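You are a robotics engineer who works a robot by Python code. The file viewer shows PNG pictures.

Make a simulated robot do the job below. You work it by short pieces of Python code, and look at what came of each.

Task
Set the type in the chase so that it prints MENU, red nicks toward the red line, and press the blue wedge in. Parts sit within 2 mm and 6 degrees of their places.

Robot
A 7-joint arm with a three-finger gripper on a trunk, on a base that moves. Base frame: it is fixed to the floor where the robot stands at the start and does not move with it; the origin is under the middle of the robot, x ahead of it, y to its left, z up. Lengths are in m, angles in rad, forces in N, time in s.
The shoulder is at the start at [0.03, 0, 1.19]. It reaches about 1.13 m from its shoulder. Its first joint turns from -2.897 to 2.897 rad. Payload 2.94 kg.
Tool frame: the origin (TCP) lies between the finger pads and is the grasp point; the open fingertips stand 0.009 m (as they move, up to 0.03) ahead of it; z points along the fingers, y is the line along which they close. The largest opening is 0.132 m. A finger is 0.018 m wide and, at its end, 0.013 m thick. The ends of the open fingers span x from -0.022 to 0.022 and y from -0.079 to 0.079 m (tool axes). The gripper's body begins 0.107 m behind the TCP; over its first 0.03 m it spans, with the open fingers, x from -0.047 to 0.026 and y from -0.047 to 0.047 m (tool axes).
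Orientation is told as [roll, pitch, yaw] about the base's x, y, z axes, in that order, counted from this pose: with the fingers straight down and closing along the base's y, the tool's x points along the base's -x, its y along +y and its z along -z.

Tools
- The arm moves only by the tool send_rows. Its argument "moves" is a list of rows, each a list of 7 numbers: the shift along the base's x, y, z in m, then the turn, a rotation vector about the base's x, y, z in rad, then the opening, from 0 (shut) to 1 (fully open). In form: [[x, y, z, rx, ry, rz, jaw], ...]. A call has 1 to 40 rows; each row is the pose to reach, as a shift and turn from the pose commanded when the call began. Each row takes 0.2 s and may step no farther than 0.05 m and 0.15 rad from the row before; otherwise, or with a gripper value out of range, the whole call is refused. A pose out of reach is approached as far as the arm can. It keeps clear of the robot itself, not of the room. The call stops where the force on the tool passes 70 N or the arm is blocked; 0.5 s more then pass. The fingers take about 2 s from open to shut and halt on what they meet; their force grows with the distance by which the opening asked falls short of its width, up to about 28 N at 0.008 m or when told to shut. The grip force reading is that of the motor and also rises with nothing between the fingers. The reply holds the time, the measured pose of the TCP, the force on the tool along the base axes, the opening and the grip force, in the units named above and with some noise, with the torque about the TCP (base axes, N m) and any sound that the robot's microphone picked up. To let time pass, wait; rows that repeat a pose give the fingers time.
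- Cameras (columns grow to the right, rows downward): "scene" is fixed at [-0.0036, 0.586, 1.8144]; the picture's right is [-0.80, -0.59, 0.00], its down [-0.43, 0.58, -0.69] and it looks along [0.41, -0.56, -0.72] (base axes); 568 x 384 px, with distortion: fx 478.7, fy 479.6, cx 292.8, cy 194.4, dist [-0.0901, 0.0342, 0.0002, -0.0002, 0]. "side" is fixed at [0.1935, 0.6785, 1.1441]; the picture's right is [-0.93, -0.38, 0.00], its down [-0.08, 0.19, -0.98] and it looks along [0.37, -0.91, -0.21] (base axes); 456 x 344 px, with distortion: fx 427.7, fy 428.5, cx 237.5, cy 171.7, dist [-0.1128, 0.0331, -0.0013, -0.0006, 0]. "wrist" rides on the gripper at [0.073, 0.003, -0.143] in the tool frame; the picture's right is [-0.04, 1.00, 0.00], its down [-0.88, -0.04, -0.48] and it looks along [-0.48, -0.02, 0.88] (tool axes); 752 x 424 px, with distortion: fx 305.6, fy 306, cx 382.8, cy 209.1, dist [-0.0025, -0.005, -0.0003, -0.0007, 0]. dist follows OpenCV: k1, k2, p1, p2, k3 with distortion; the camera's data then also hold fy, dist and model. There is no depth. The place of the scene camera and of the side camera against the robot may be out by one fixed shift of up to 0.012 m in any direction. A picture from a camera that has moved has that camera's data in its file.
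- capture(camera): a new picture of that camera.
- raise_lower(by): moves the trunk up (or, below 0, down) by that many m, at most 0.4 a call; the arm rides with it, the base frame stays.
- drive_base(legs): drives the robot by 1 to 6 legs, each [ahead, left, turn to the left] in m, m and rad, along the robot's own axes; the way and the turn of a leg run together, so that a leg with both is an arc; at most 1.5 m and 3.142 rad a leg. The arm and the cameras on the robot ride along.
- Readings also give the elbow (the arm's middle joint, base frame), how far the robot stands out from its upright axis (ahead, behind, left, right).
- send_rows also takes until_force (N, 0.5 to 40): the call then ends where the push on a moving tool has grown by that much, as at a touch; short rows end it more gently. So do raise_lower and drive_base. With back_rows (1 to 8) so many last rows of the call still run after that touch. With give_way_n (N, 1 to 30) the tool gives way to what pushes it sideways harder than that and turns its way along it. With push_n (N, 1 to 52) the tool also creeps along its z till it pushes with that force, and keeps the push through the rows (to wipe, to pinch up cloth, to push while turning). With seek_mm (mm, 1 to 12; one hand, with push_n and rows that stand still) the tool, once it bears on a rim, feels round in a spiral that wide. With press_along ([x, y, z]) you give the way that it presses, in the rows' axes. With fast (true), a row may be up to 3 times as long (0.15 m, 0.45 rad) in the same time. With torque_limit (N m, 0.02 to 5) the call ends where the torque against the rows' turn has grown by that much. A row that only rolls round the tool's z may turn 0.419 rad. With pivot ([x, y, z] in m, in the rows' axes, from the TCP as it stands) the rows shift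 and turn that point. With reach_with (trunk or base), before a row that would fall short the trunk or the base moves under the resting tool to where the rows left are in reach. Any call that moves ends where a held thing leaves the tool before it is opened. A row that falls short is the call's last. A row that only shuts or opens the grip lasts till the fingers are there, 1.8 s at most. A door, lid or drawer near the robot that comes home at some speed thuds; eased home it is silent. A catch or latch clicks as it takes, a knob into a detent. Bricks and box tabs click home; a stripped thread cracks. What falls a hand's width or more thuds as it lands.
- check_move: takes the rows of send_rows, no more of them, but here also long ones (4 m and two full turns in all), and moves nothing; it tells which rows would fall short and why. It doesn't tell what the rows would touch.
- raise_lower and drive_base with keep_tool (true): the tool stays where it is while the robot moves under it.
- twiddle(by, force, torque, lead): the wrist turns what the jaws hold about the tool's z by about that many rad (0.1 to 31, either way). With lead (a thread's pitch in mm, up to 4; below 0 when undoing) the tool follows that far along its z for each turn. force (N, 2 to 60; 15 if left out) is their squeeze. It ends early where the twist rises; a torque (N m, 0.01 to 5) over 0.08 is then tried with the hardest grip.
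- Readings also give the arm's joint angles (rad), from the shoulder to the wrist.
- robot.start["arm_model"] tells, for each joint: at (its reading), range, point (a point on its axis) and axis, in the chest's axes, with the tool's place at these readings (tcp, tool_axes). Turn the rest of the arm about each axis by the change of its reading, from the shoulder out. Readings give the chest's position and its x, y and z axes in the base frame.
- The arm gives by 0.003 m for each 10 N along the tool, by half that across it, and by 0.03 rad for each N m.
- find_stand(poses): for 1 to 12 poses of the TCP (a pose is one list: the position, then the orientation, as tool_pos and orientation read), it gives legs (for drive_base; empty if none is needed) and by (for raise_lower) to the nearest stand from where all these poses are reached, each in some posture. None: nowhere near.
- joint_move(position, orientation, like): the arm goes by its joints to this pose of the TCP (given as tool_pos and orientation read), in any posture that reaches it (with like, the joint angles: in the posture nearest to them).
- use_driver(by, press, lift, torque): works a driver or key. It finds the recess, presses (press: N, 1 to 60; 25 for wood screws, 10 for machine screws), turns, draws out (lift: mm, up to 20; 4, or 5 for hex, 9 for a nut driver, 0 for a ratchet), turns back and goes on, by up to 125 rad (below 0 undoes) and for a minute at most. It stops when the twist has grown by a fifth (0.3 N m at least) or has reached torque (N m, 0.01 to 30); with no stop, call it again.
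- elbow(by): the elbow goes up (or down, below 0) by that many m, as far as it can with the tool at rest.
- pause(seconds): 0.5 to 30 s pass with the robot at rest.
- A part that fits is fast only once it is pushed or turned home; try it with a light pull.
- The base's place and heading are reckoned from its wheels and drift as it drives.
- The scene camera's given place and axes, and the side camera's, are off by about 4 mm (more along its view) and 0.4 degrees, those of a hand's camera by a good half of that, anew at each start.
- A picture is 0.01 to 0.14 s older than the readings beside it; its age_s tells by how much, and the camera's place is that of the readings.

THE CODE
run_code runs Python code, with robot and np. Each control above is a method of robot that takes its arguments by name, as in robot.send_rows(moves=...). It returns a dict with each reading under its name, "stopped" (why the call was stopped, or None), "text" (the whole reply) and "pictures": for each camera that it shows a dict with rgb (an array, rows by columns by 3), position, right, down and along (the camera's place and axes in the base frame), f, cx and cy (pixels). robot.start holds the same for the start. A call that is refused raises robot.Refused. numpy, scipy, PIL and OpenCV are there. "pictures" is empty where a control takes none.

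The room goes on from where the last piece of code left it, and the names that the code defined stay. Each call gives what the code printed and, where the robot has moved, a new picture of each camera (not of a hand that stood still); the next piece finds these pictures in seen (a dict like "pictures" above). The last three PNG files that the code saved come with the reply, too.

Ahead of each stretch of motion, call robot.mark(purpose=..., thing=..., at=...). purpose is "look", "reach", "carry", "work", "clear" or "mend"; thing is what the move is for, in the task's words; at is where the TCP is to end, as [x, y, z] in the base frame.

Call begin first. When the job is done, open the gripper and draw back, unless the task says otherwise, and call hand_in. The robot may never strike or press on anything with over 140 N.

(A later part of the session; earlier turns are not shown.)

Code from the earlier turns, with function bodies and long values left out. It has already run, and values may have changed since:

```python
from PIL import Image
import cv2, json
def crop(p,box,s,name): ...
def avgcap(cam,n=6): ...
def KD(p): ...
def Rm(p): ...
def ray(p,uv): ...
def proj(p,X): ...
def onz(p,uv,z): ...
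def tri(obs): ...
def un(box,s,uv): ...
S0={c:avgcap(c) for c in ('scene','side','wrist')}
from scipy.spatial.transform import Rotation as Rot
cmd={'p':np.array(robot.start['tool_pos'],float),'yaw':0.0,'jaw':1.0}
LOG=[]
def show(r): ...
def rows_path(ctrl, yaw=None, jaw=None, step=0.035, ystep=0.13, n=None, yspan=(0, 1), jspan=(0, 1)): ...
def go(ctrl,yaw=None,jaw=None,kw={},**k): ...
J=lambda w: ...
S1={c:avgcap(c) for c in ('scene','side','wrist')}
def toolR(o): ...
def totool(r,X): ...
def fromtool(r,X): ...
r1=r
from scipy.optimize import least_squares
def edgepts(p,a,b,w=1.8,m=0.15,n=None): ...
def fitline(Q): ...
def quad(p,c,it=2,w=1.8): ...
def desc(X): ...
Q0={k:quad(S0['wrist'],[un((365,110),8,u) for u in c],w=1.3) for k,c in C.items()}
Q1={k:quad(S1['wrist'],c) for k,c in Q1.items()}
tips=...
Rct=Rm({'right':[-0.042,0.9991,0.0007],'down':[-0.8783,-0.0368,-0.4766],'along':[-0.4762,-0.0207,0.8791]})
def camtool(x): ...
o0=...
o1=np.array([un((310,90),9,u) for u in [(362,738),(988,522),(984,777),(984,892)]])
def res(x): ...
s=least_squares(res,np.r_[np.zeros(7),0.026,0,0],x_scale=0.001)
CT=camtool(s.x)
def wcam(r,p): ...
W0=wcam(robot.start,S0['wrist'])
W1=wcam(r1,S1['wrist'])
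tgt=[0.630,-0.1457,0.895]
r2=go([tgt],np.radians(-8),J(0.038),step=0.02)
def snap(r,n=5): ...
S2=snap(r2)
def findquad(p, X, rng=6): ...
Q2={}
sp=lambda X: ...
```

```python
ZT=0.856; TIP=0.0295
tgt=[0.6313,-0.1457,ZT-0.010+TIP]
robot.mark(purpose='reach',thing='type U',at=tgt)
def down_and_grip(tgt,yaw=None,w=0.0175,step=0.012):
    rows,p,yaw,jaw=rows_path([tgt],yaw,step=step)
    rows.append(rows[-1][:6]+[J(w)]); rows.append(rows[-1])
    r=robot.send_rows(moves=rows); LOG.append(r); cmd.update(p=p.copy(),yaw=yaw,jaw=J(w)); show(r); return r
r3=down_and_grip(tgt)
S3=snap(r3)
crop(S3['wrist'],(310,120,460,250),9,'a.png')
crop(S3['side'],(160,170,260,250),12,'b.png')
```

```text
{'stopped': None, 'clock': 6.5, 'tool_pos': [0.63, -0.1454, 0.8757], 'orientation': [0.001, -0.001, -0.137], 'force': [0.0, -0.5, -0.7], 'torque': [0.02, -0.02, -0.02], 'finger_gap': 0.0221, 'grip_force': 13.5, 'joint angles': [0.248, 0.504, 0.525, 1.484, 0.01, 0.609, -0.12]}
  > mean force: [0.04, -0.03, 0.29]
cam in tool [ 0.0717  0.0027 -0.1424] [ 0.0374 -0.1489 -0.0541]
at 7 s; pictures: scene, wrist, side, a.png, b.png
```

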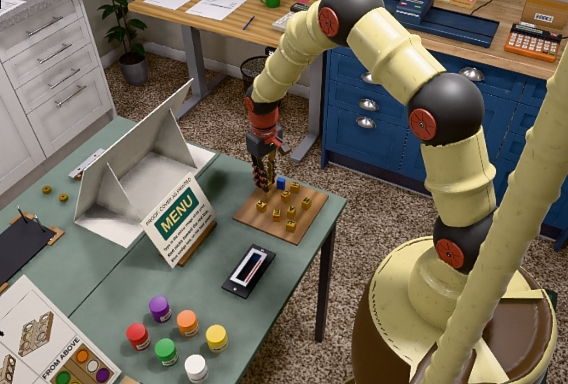

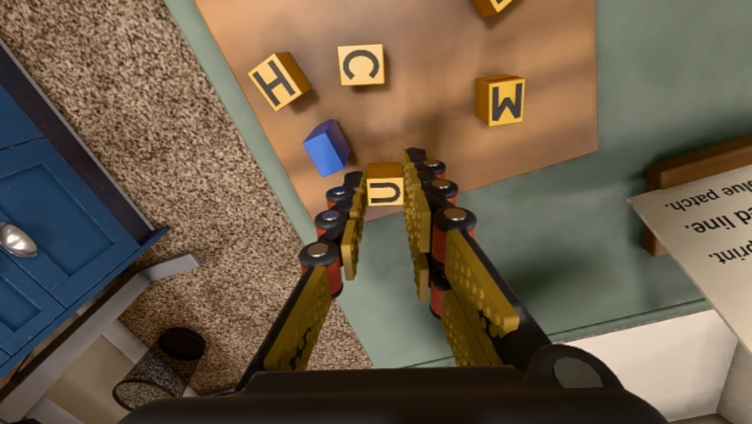

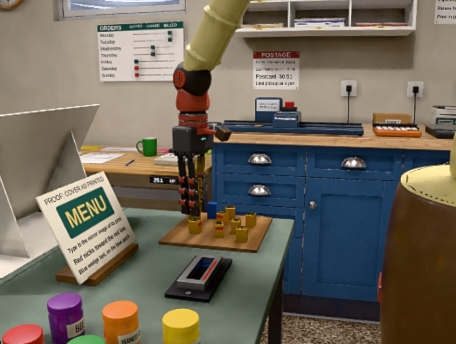

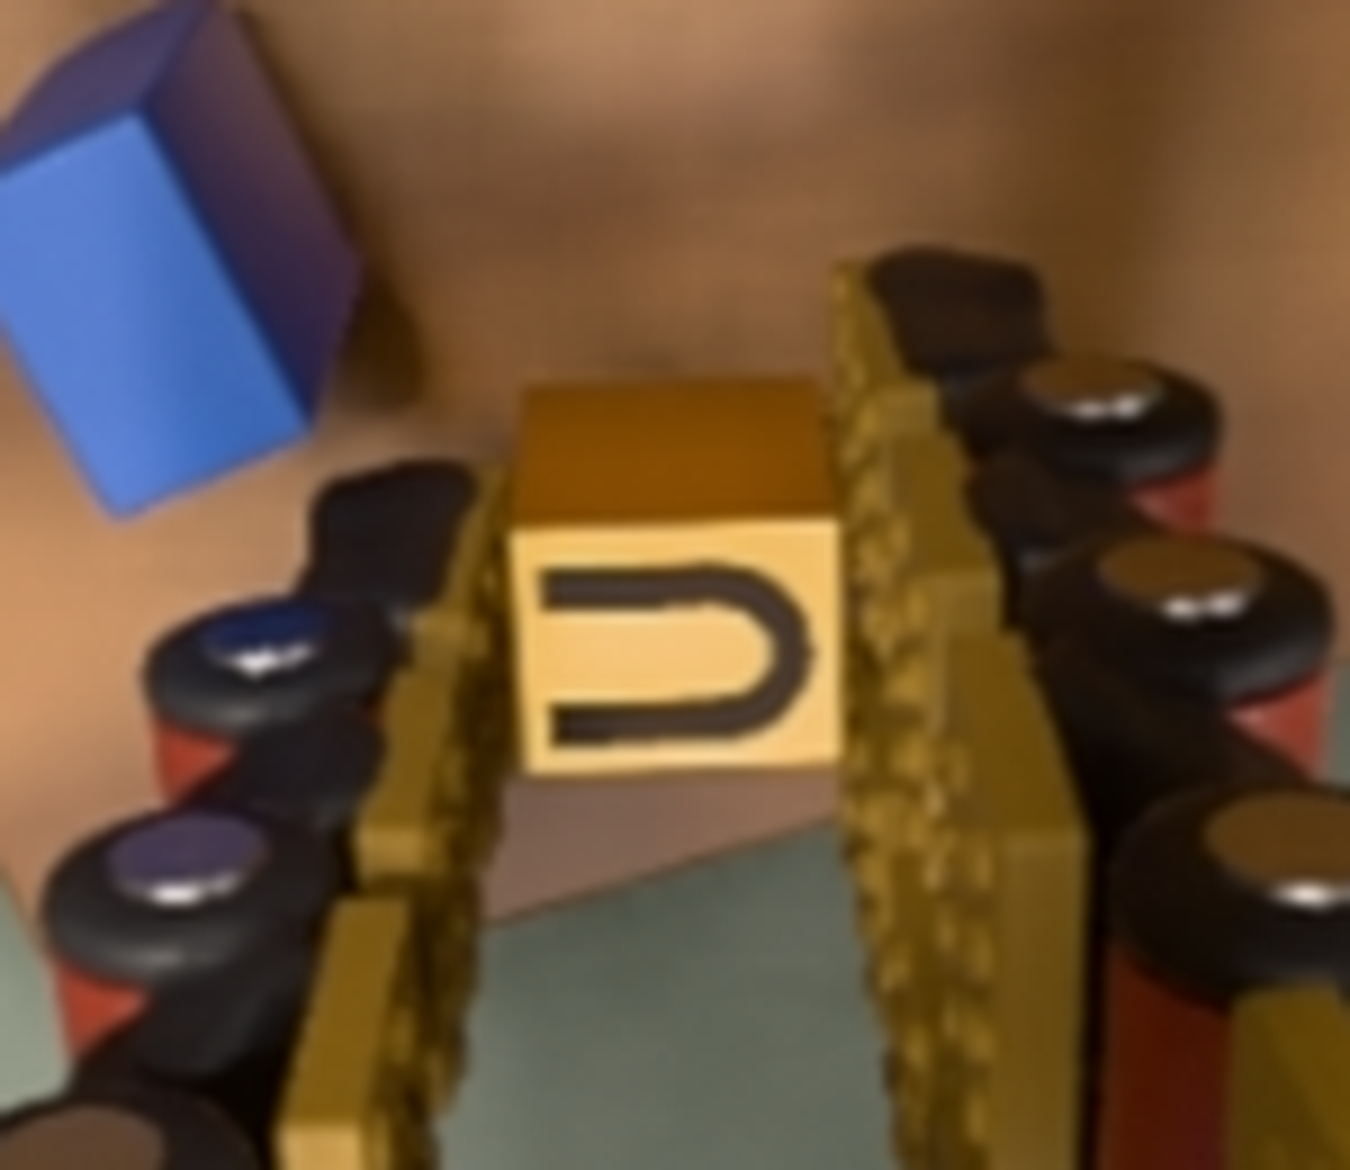

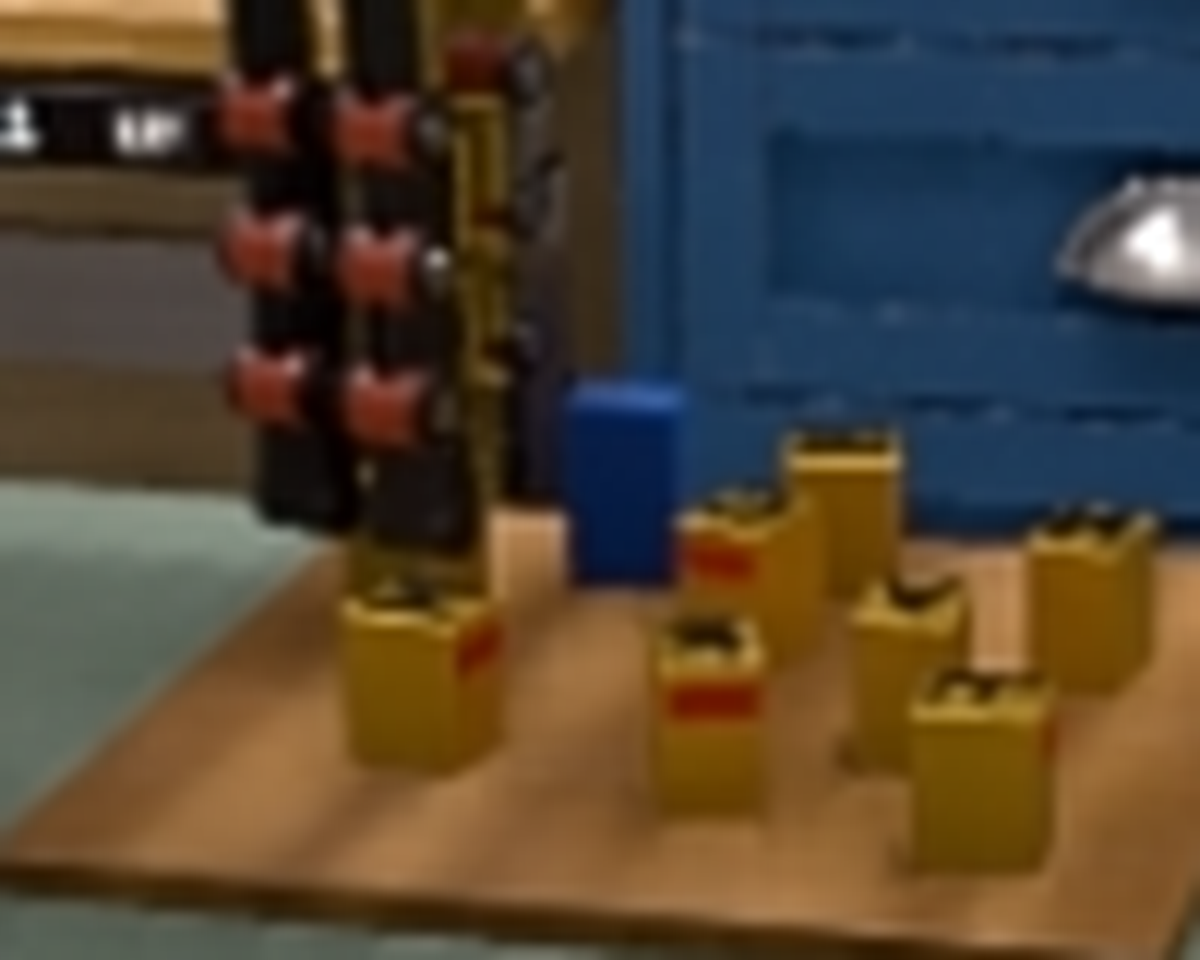

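```python
Q3={k:findquad(S3['W'],[onz(S2['W'],u,0.866 if k=='W' else ZT) for u in Q2[k]],3) for k in Q2}
for k in Q3: print(k,desc([onz(S3['W'],u,0.866 if k=='W' else ZT) for u in Q3[k]]))
print('U in tool',desc(totool(r3,[onz(S3['W'],u,ZT) for u in Q3['U']])))
Q0['out']=quad(W0,[un((535,80),9,u) for u in [(329,381),(1164,220),(1100,541),(304,692)]],w=1.5)
Q0['in']=quad(W0,[un((535,80),9,u) for u in [(398,444),(1071,317),(1038,478),(383,607)]],w=1.5)
for k in ('out','in'): print(k,desc([onz(W0,u,0.838) for u in Q0[k]]))
CC=np.mean([onz(W0,u,0.838) for u in Q0['in']],0); th=np.radians(9.5)
ea=np.array([np.cos(th),np.sin(th),0]); el=np.array([-np.sin(th),np.cos(th),0])
tgt=CC+el*0.031; tgt[2]=0.925
ctrl=[[0.631,-0.1457,0.99],[0.60,-0.09,0.97],[tgt[0],tgt[1],0.99],tgt]
rows,*_=rows_path(ctrl,th+np.pi/2,yspan=(0.12,0.95),ystep=0.14); print(len(rows),np.array(rows)[:6],robot.check_move(moves=rows)['text'])
robot.mark(purpose='carry',thing='type U',at=[float(tgt[0]),float(tgt[1]),0.873])
r4=go(ctrl,th+np.pi/2,yspan=(0.12,0.95),ystep=0.14)
S4=snap(r4)
crop(S4['wrist'],(290,10,490,220),6,'a.png')
crop(S4['side'],(140,200,260,310),10,'b.png')
```

```text
U c=[ 0.6307 -0.1456  0.856 ] len=[21.  17.4 21.1 17.4] ang=[-7.7 -8.1 -7.7 -8.3]
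W c=[ 0.6002 -0.1726  0.866 ] len=[13.4 20.9 13.5 20.9] ang=[14.1 14.3 14.1 13.9]
C c=[ 0.5625 -0.1451  0.856 ] len=[21.1 17.1 21.2 17.2] ang=[-7.7 -7.3 -7.5 -7.4]
H c=[ 0.5629 -0.1889  0.856 ] len=[17.1 21.2 17.1 20.9] ang=[20.9 21.  20.  20.8]
M c=[ 0.5926 -0.0762  0.856 ] len=[17.5 21.1 17.2 20.9] ang=[-1.8 -1.8 -2.2 -1.1]
U in tool c=[-0.0007 -0.0001  0.0197] len=[21.  17.4 21.1 17.4] ang=[-0.2  0.2 -0.1  0.5]
out c=[0.4919 0.0977 0.838 ] len=[108.6  44.6 108.2  44.4] ang=[9.2 9.4 9.2 9.9]
in c=[0.4918 0.0979 0.838 ] len=[88.7 23.2 88.4 23.3] ang=[ 9.1  9.3  9.1 10. ]
22 [[-0.0001  0.0001  0.0076  0.      0.      0.      0.1323]
 [-0.0004  0.0006  0.018   0.      0.      0.      0.1323]
 [-0.0013  0.0022  0.0309  0.      0.      0.0143  0.1323]
 [-0.0033  0.0058  0.0455  0.      0.      0.0682  0.1323]
 [-0.0073  0.0131  0.0604  0.      0.      0.1407  0.1323]
 [-0.0138  0.0251  0.0734  0.      0.      0.2295  0.1323]] every row is in reach
{'stopped': 'stopped in row 9: the held thing left the tool; the commanded pose is now the measured one', 'clock': 9.0, 'tool_pos': [0.5893, -0.0697, 0.9676], 'orientation': [-0.002, 0.0, 0.416], 'force': [-0.4, 0.7, -0.7], 'torque': [0.03, -0.03, -0.02], 'finger_gap': 0.0168, 'grip_force': 0.0, 'joint angles': [0.127, 0.262, 0.517, 1.665, -0.002, 0.679, -0.541]}
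cam in tool [ 0.0717  0.0032 -0.1437] [-0.133  -0.065  -0.0893]
at 9 s; pictures: scene, wrist, side, a.png, b.png
```

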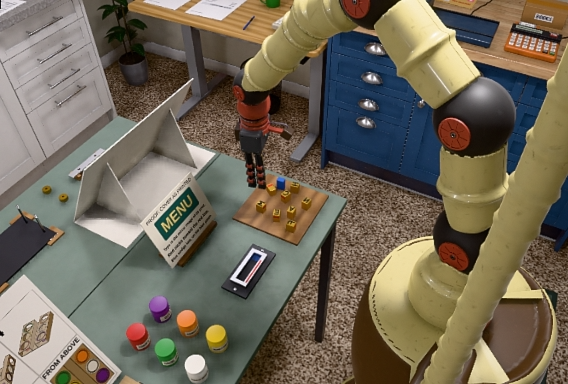

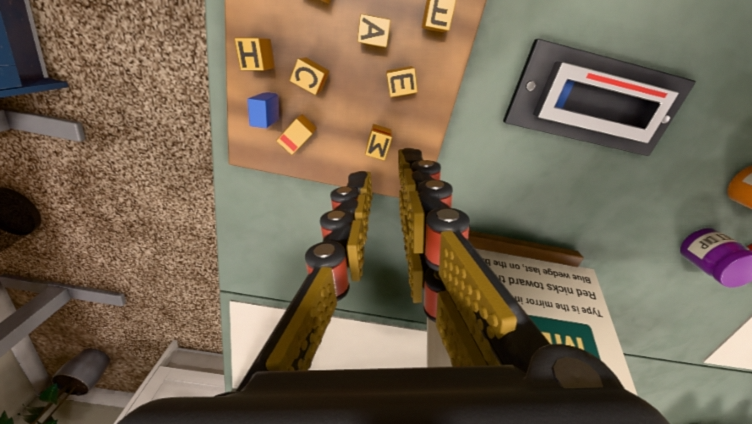

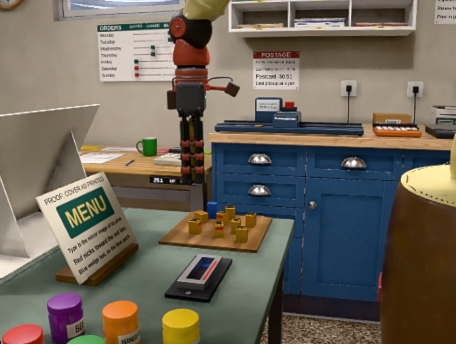

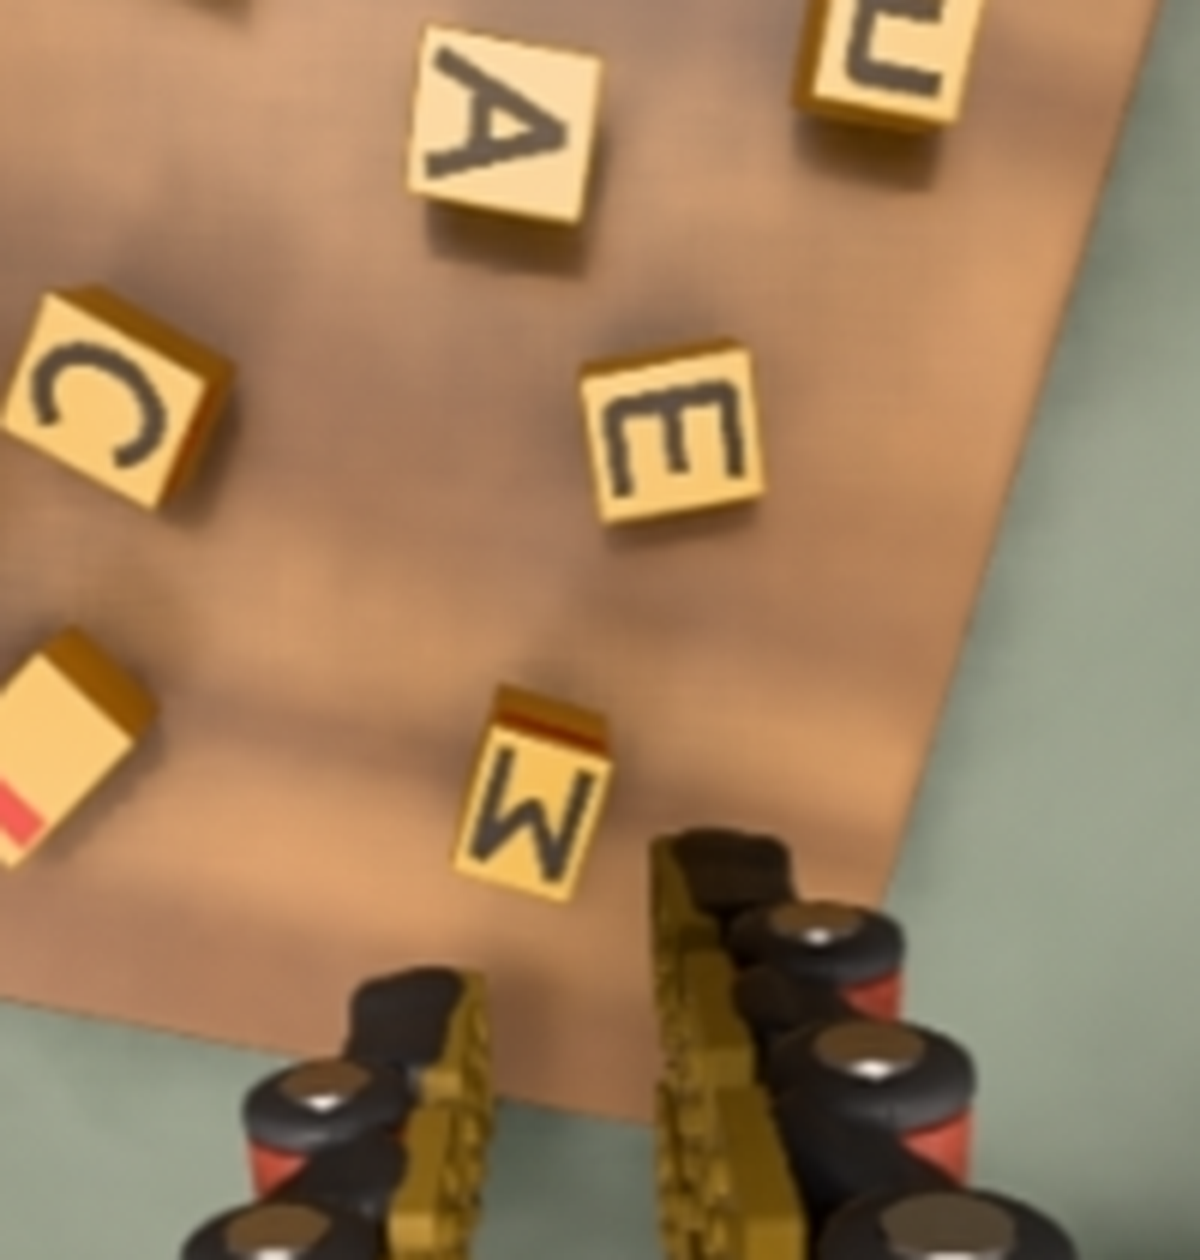

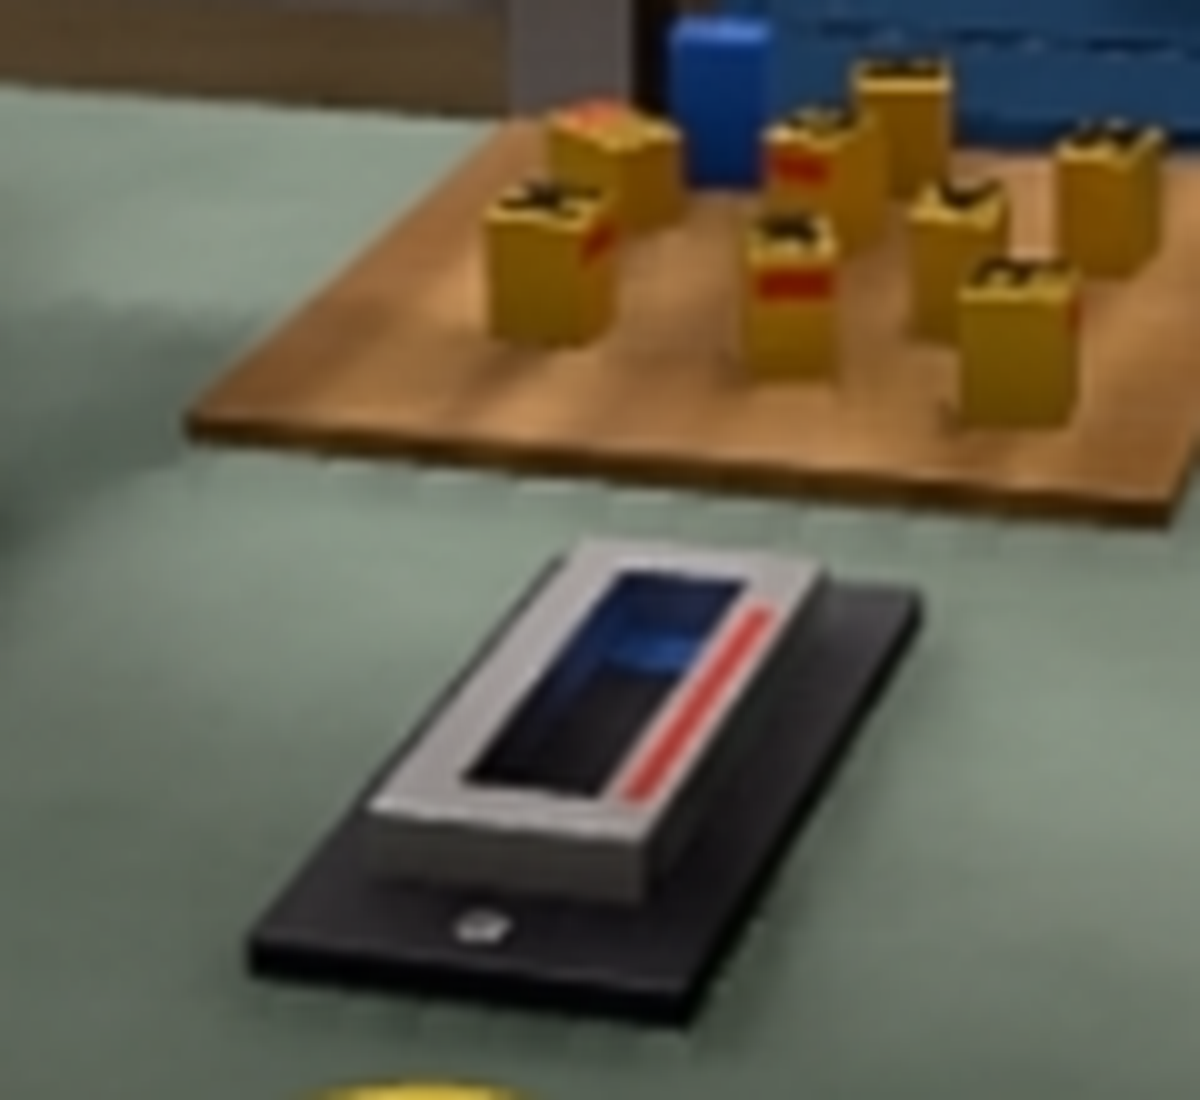

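```python
print(r4['text'])
cmd['yaw']=r4['orientation'][2]
W4=S4['W']
crop(W4,(225,30,345,165),9,'a.png')
crop(W4,(495,25,705,165),7,'b.png')
crop(S4['scene'],(60,60,350,270),5,'c.png')
Q4={k:findquad(W4,[onz(S3['W'],u,0.866 if k=='W' else ZT) for u in Q3[k]],4) for k in 'WCHM'}
for k in Q4: print(k,desc([onz(W4,u,0.866 if k=='W' else ZT) for u in Q4[k]]))
Q4['E']=quad(W4,[un((290,10),6,u) for u in [(582,381),(748,348),(765,494),(604,524)]]); print('E',desc([onz(W4,u,ZT) for u in Q4['E']]))
Q4['A']=quad(W4,[un((290,10),6,u) for u in [(425,25),(603,58),(580,222),(408,190)]]); print('A',desc([onz(W4,u,ZT) for u in Q4['A']]))
Q4['U']=quad(W4,[(296.5,118.5),(312,133),(292.5,154),(277.5,140)])
XU=np.array([onz(W4,u,0.8505) for u in Q4['U']]); print('U',desc(XU),XU)
print(np.array([onz(W4,u,0.866) for u in Q4['W']]))
```

```text
clock: 9.0
tool_pos: [0.5893, -0.0697, 0.9676]
orientation: [-0.002, 0.0, 0.416]
force: [-0.4, 0.7, -0.7]
torque: [0.03, -0.03, -0.02]
finger_gap: 0.0168
grip_force: 0.0
joint angles: [0.127, 0.262, 0.517, 1.665, -0.002, 0.679, -0.541]
elbow: [0.2733, -0.0347, 1.5357]
joints allow a turn about the tool's z of: [3.491, -2.443]
trunk travel left (down, up): [-0.253, 0.287]
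robot x, y, heading: [0.001, 0.0004, 0.0]
stands out: [0.647, 0.269, 0.274, 0.27]
chest position: [0.0213, -0.0006, 1.1895]
chest axes: [[0.9998, 0.0, -0.0181], [0.0, 1.0, -0.0002], [0.0181, 0.0002, 0.9998]]
stopped in row 9: the held thing left the tool; the commanded pose is now the measured one
W c=[ 0.5998 -0.1726  0.866 ] len=[13.7 20.9 13.6 21. ] ang=[13.9 13.9 14.1 14.1]
C c=[ 0.5618 -0.1451  0.856 ] len=[21.3 17.6 21.5 17.5] ang=[-7.2 -7.2 -7.4 -8.2]
H c=[ 0.5621 -0.189   0.856 ] len=[17.2 21.3 17.4 21.1] ang=[21.1 21.5 20.6 20.9]
M c=[ 0.592  -0.0747  0.856 ] len=[17.8 21.5 17.2 21.4] ang=[5.1 3.8 4.8 5.4]
E c=[ 0.5387 -0.0754  0.856 ] len=[21.1 17.7 21.2 17.4] ang=[31.7 31.5 31.  31. ]
A c=[ 0.5143 -0.1081  0.856 ] len=[21.  17.3 21.3 17.3] ang=[12.  13.  12.1 11.8]
U c=[ 0.613  -0.1443  0.8505] len=[17.2 27.5 17.5 27.2] ang=[-25.  -24.9 -26.1 -25.5] [[ 0.597  -0.1462  0.8505]
 [ 0.6043 -0.1306  0.8505]
 [ 0.6292 -0.1422  0.8505]
 [ 0.6215 -0.1579  0.8505]]
[[ 0.5913 -0.1818  0.866 ]
 [ 0.588  -0.1685  0.866 ]
 [ 0.6083 -0.1635  0.866 ]
 [ 0.6116 -0.1767  0.866 ]]
at 9 s; pictures: a.png, b.png, c.png
```

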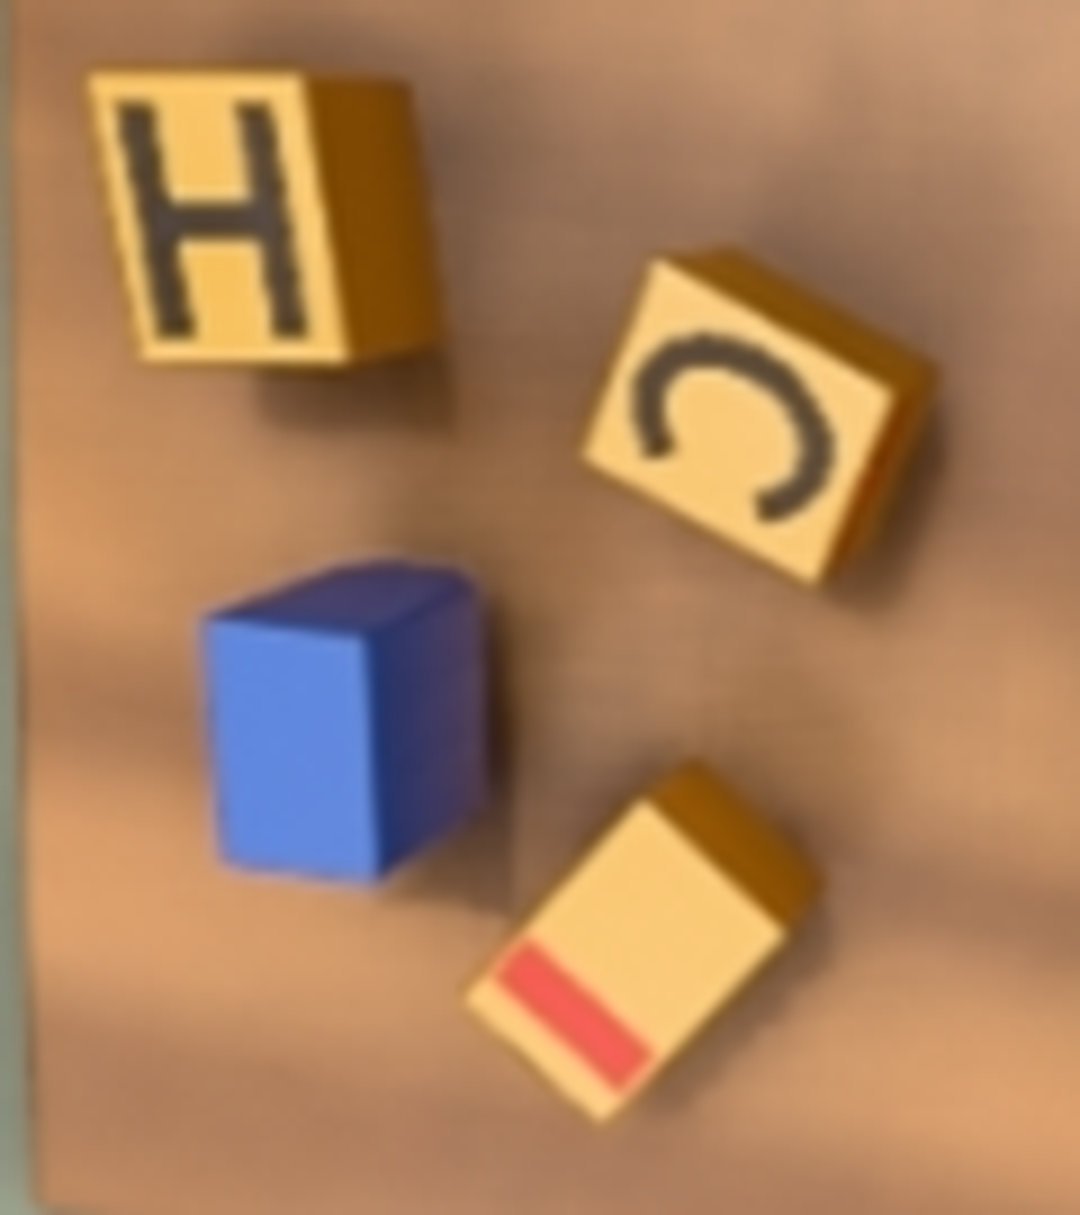

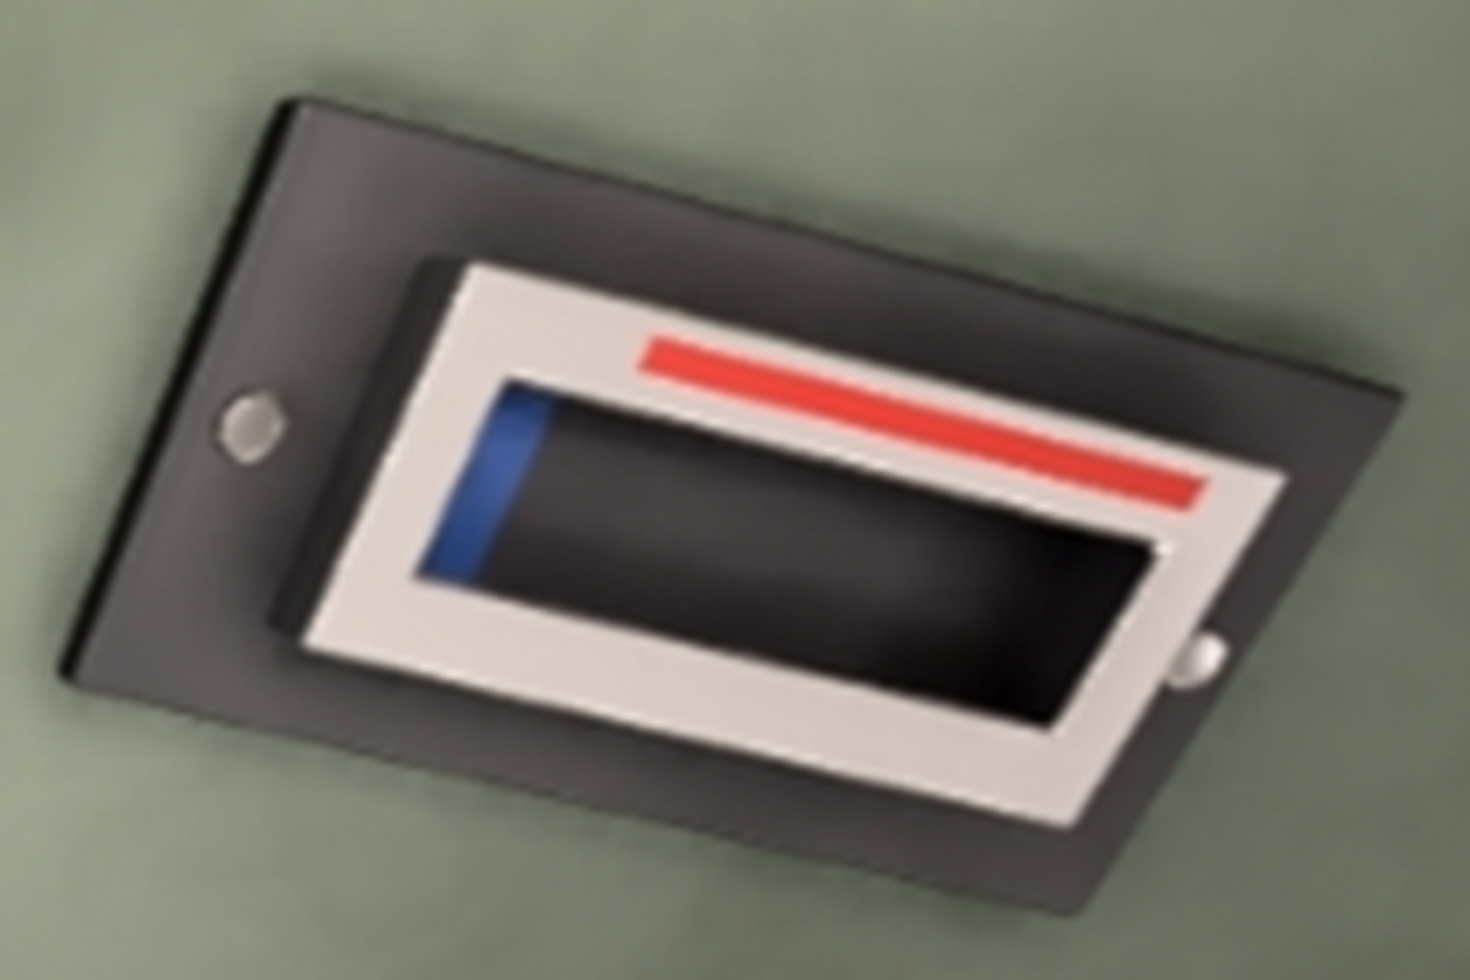

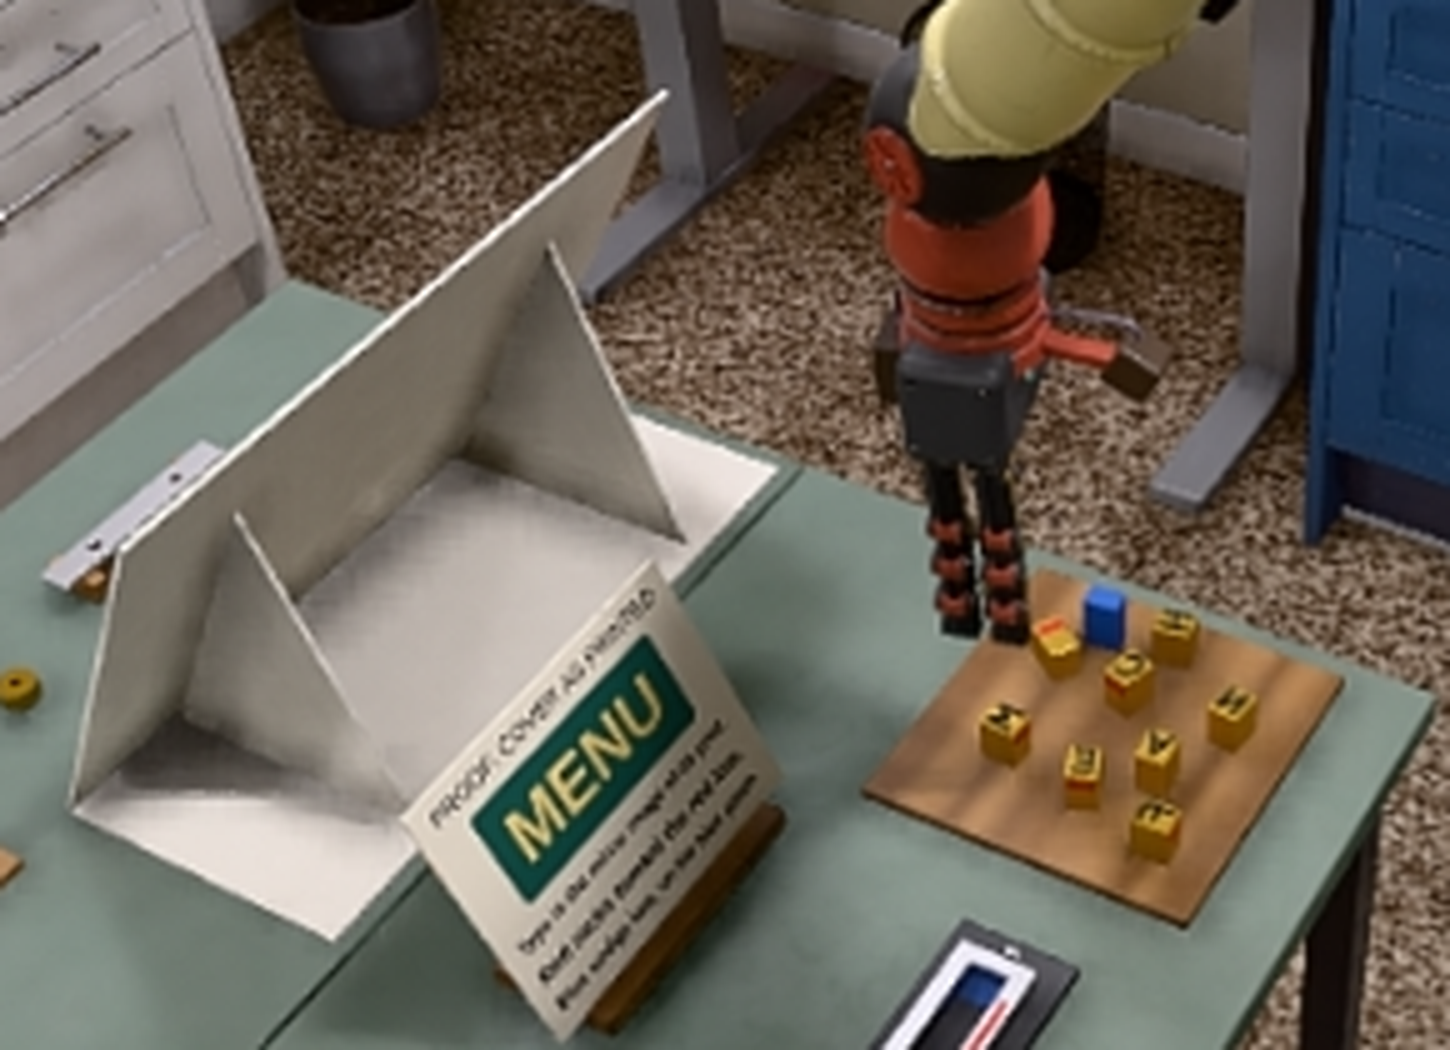

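```python
ZB=0.8285
UC=XU.mean(0); aU=np.radians(-25.4)
tgt=[UC[0]+0.0005,UC[1],0.893]
robot.mark(purpose='mend',thing='type U',at=[float(tgt[0]),float(tgt[1]),0.868])
r5=go([[0.611,-0.14,0.965],[tgt[0],tgt[1],0.94],tgt],aU+np.pi/2,J(0.037),yspan=(0,0.75),jspan=(0,0.5),step=0.025)
S5=snap(r5); W5=S5['W']
Q5={'U':findquad(W5,XU,5)}
X=np.array([onz(W5,u,0.8505) for u in Q5['U']]); print(desc(X),'\n tool',desc(totool(r5,X)))
def overlay(p,polys,box,s,name):
    im=np.array(Image.fromarray(p['rgb']).crop(box).resize(((box[2]-box[0])*s,(box[3]-box[1])*s),Image.LANCZOS))
    for uv in polys:
        q=((np.array(uv)-box[:2]+.5)*s-.5).round().astype(np.int32); cv2.polylines(im,[q],True,(0,255,0),1,cv2.LINE_AA)
    Image.fromarray(im).save(name)
overlay(W5,[Q5['U']],(290,80,500,250),6,'a.png')
for k in 'WC': print(k,totool(r5,[onz(W4,u,0.866 if k=='W' else ZT) for u in Q4[k]]))
```

```text
{'stopped': None, 'clock': 11.4, 'tool_pos': [0.6126, -0.1461, 0.893], 'orientation': [0.003, 0.001, 1.124], 'force': [-0.2, 0.1, 1.2], 'torque': [0.01, -0.06, 0.0], 'finger_gap': 0.0368, 'grip_force': 0.0, 'joint angles': [0.251, 0.443, 0.539, 1.532, 0.005, 0.611, -1.381]}
cam in tool [ 0.0716  0.0031 -0.142 ] [-0.0241 -0.1334 -0.1107]
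c=[ 0.6134 -0.147   0.8505] len=[17.5 26.9 17.9 27.5] ang=[-27.1 -25.2 -25.2 -26. ] 
 tool c=[ 0.0004 -0.0012  0.0425] len=[17.5 26.9 17.9 27.5] ang=[ 1.5 -0.4 -0.4  0.4]
W [[ 0.0414  0.0037  0.0271]
 [ 0.0308  0.0124  0.0271]
 [ 0.0175 -0.0037  0.027 ]
 [ 0.028  -0.0124  0.027 ]]
C [[0.0338 0.0511 0.0372]
 [0.0136 0.0579 0.0372]
 [0.0081 0.0412 0.0371]
 [0.0286 0.0345 0.0371]]
at 11 s; pictures: scene, wrist, side, a.png
```

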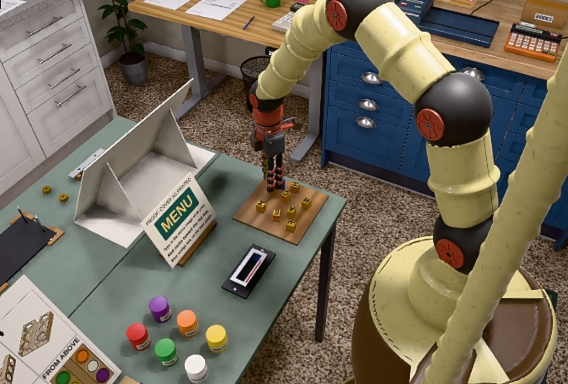

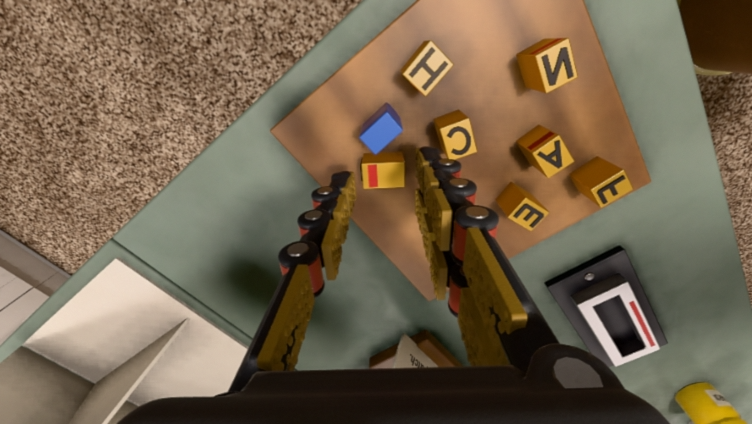

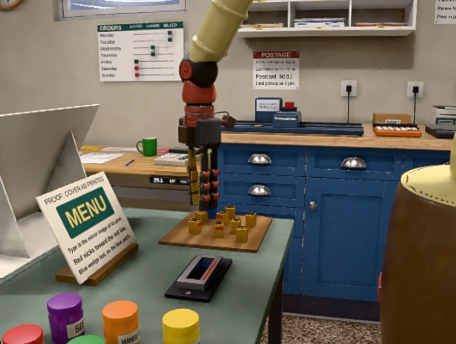

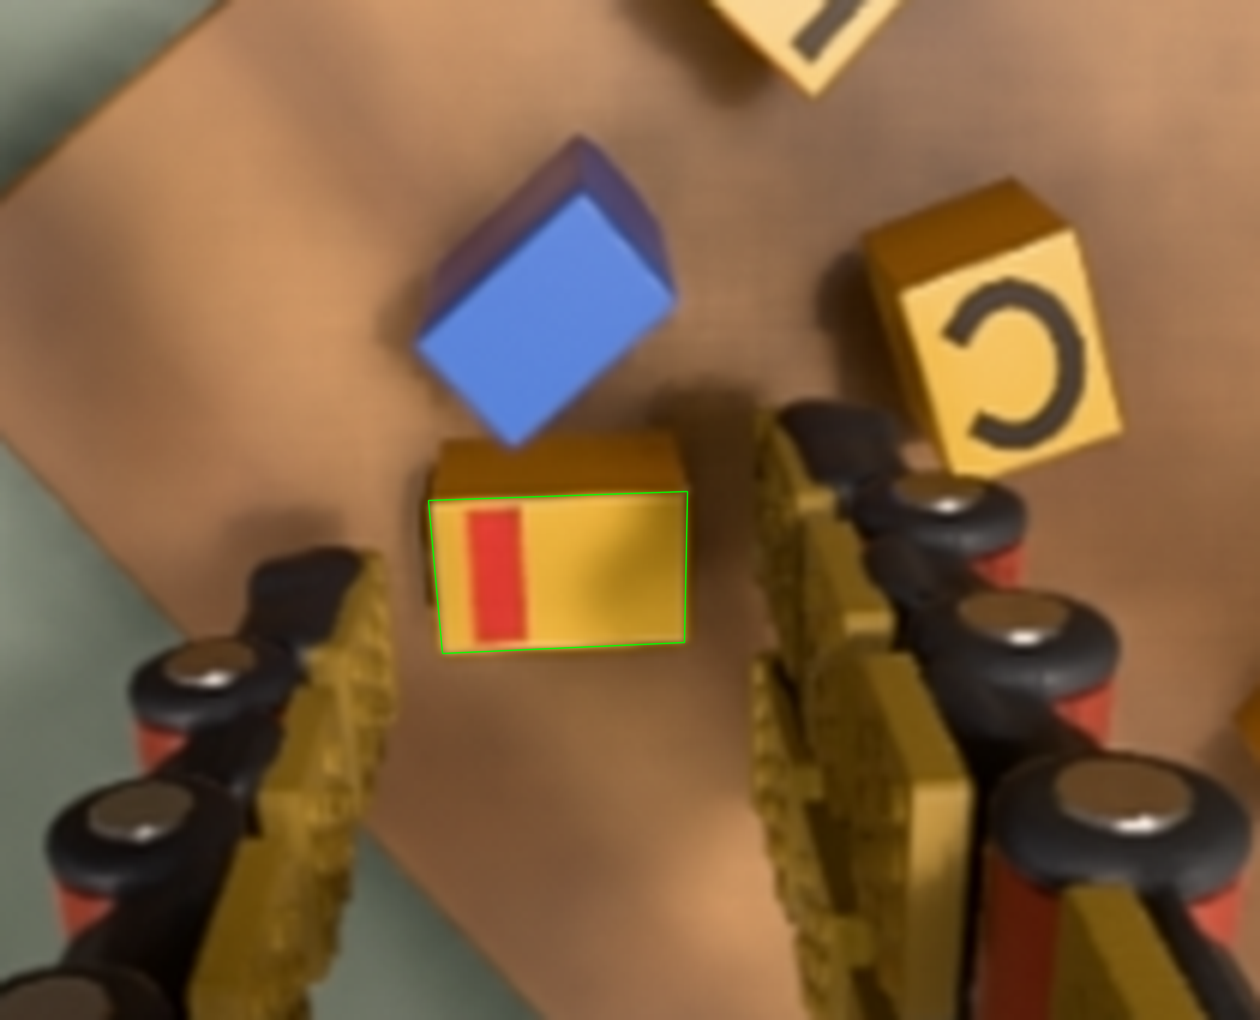

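```python
XM={k:np.array([onz(W4,u,0.866 if k=='W' else ZT) for u in Q4[k]]) for k in 'WCHEAM'}
XM['N']=np.array([onz(W0,u,ZT) for u in Q0['N']]);XM['F']=np.array([onz(W0,u,ZT) for u in Q0['F']])
for k in 'WCHEANF':
    Q5[k]=findquad(W5,XM[k],6); z=XM[k][0,2]
    X=np.array([onz(W5,u,z) for u in Q5[k]]); print(k,desc(X),(X.mean(0)-XM[k].mean(0))*1000)
    if k in 'WC': print(totool(r5,X))
    if k in Q4: print('    tri',tri([(W4,Q4[k].mean(0)),(W5,Q5[k].mean(0))]),tri([(S4['wrist'],Q4[k].mean(0)),(S5['wrist'],Q5[k].mean(0))]))
print(r5['text'])
```

```text
W c=[ 0.5999 -0.1751  0.866 ] len=[13.  20.5 13.6 20.8] ang=[13.7 15.6 14.8 13.9] [ 0.1024 -2.4834  0.    ]
[[ 0.0433  0.0026  0.0271]
 [ 0.0333  0.0108  0.0271]
 [ 0.0197 -0.0046  0.027 ]
 [ 0.0301 -0.0134  0.027 ]]
    tri (array([ 0.6006, -0.1741,  0.8617]), [array([-0.1, -0.5]), array([-0.4,  0.5])]) (array([ 0.6016, -0.1713,  0.8665]), [array([-0.2, -1.8]), array([-1.6,  1.9])])
C c=[ 0.5621 -0.1476  0.856 ] len=[21.4 17.  21.5 17.4] ang=[-7.8 -7.3 -7.  -7.5] [ 0.2982 -2.5207  0.    ]
[[0.036  0.0497 0.0372]
 [0.0157 0.0562 0.0372]
 [0.0103 0.0401 0.0371]
 [0.0306 0.0332 0.0371]]
    tri (array([ 0.562 , -0.1461,  0.8517]), [array([-0.1, -0.6]), array([-0.5,  0.6])]) (array([ 0.5639, -0.1439,  0.8559]), [array([-0.3, -1.7]), array([-1.3,  1.6])])
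H c=[ 0.5626 -0.1916  0.856 ] len=[17.1 21.1 17.2 21.3] ang=[21.  21.1 21.4 20.9] [ 0.4359 -2.583   0.    ]
    tri (array([ 0.5624, -0.191 ,  0.8512]), [array([-0.2, -0.6]), array([-0.5,  0.7])]) (array([ 0.5642, -0.1877,  0.8567]), [array([-0.5, -1.5]), array([-1.2,  1.8])])
E c=[ 0.5393 -0.078   0.856 ] len=[20.5 17.4 20.9 17.5] ang=[30.6 32.3 31.  31. ] [ 0.5646 -2.5785  0.    ]
    tri (array([ 0.5386, -0.0752,  0.8522]), [array([-0. , -0.3]), array([-0.3,  0.3])]) (array([ 0.541 , -0.0737,  0.8547]), [array([-0. , -1.5]), array([-1.1,  1.1])])
A c=[ 0.5145 -0.1104  0.856 ] len=[21.7 17.4 21.4 17.5] ang=[12.3 11.6 12.5 12.4] [ 0.164  -2.3015  0.    ]
    tri (array([ 0.5137, -0.1085,  0.8527]), [array([-0.1, -0.8]), array([-0.6,  0.6])]) (array([ 0.5164, -0.1066,  0.8557]), [array([-0.2, -1.7]), array([-1.3,  1.4])])
N c=[ 0.5008 -0.1604  0.856 ] len=[21.  17.1 21.3 17.3] ang=[0.5 1.8 1.2 0.7] [ 1.5157 -1.8255  0.    ]
F c=[ 0.4857 -0.0706  0.856 ] len=[17.7 21.3 17.9 21.4] ang=[12.1 12.3 12.4 11.9] [ 1.4327 -1.9994 -0.    ]
clock: 11.4
tool_pos: [0.6126, -0.1461, 0.893]
orientation: [0.003, 0.001, 1.124]
force: [-0.2, 0.1, 1.2]
torque: [0.01, -0.06, 0.0]
finger_gap: 0.0368
grip_force: 0.0
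joint angles: [0.251, 0.443, 0.539, 1.532, 0.005, 0.611, -1.381]
elbow: [0.3269, -0.0741, 1.4807]
joints allow a turn about the tool's z of: [4.363, -1.571]
trunk travel left (down, up): [-0.253, 0.287]
robot x, y, heading: [0.001, 0.0004, 0.0]
stands out: [0.675, 0.269, 0.273, 0.27]
chest position: [0.0216, -0.0011, 1.1895]
chest axes: [[0.9998, 0.0, -0.0183], [0.0, 1.0, 0.0003], [0.0183, -0.0003, 0.9998]]
at 11 s; pictures: none, as the robot has not moved
```

```python
tgt=[cmd['p'][0]+0.0013,cmd['p'][1]-0.001,0.867]
robot.mark(purpose='mend',thing='type U',at=[float(v) for v in tgt])
r6=down_and_grip(tgt,w=0.019,step=0.01)
S6=snap(r6); W6=S6['W']
X5=np.array([onz(W5,u,0.8505) for u in Q5['U']])
Q6={'U':findquad(W6,X5,5)}
X=np.array([onz(W6,u,0.8505) for u in Q6['U']]); print(desc(X),'\n tool',desc(totool(r6,X)),Q6['U'])
overlay(W6,[Q6['U']],(290,80,500,250),6,'a.png')
```

```text
{'stopped': None, 'clock': 13.7, 'tool_pos': [0.6148, -0.1453, 0.866], 'orientation': [-0.003, 0.007, 1.125], 'force': [0.1, 0.2, -1.0], 'torque': [0.0, 0.01, -0.01], 'finger_gap': 0.0289, 'grip_force': 26.7, 'joint angles': [0.25, 0.482, 0.555, 1.515, -0.005, 0.569, -1.37]}
  > mean force: [-0.47, 0.11, 0.13]
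cam in tool [ 0.0734  0.0033 -0.1445] [ 0.0244  0.006  -0.1451]
c=[ 0.6139 -0.1462  0.8505] len=[17.1 27.2 17.6 26.9] ang=[-24.8 -24.9 -25.7 -26. ] 
 tool c=[0.0011 0.0005 0.0155] len=[17.1 27.2 17.6 26.9] ang=[-0.7 -0.6  0.2  0.5] [[409.2272 177.0299]
 [409.6556 204.2599]
 [363.2656 206.3682]
 [361.0983 178.4666]]
at 14 s; pictures: scene, wrist, side, a.png
```

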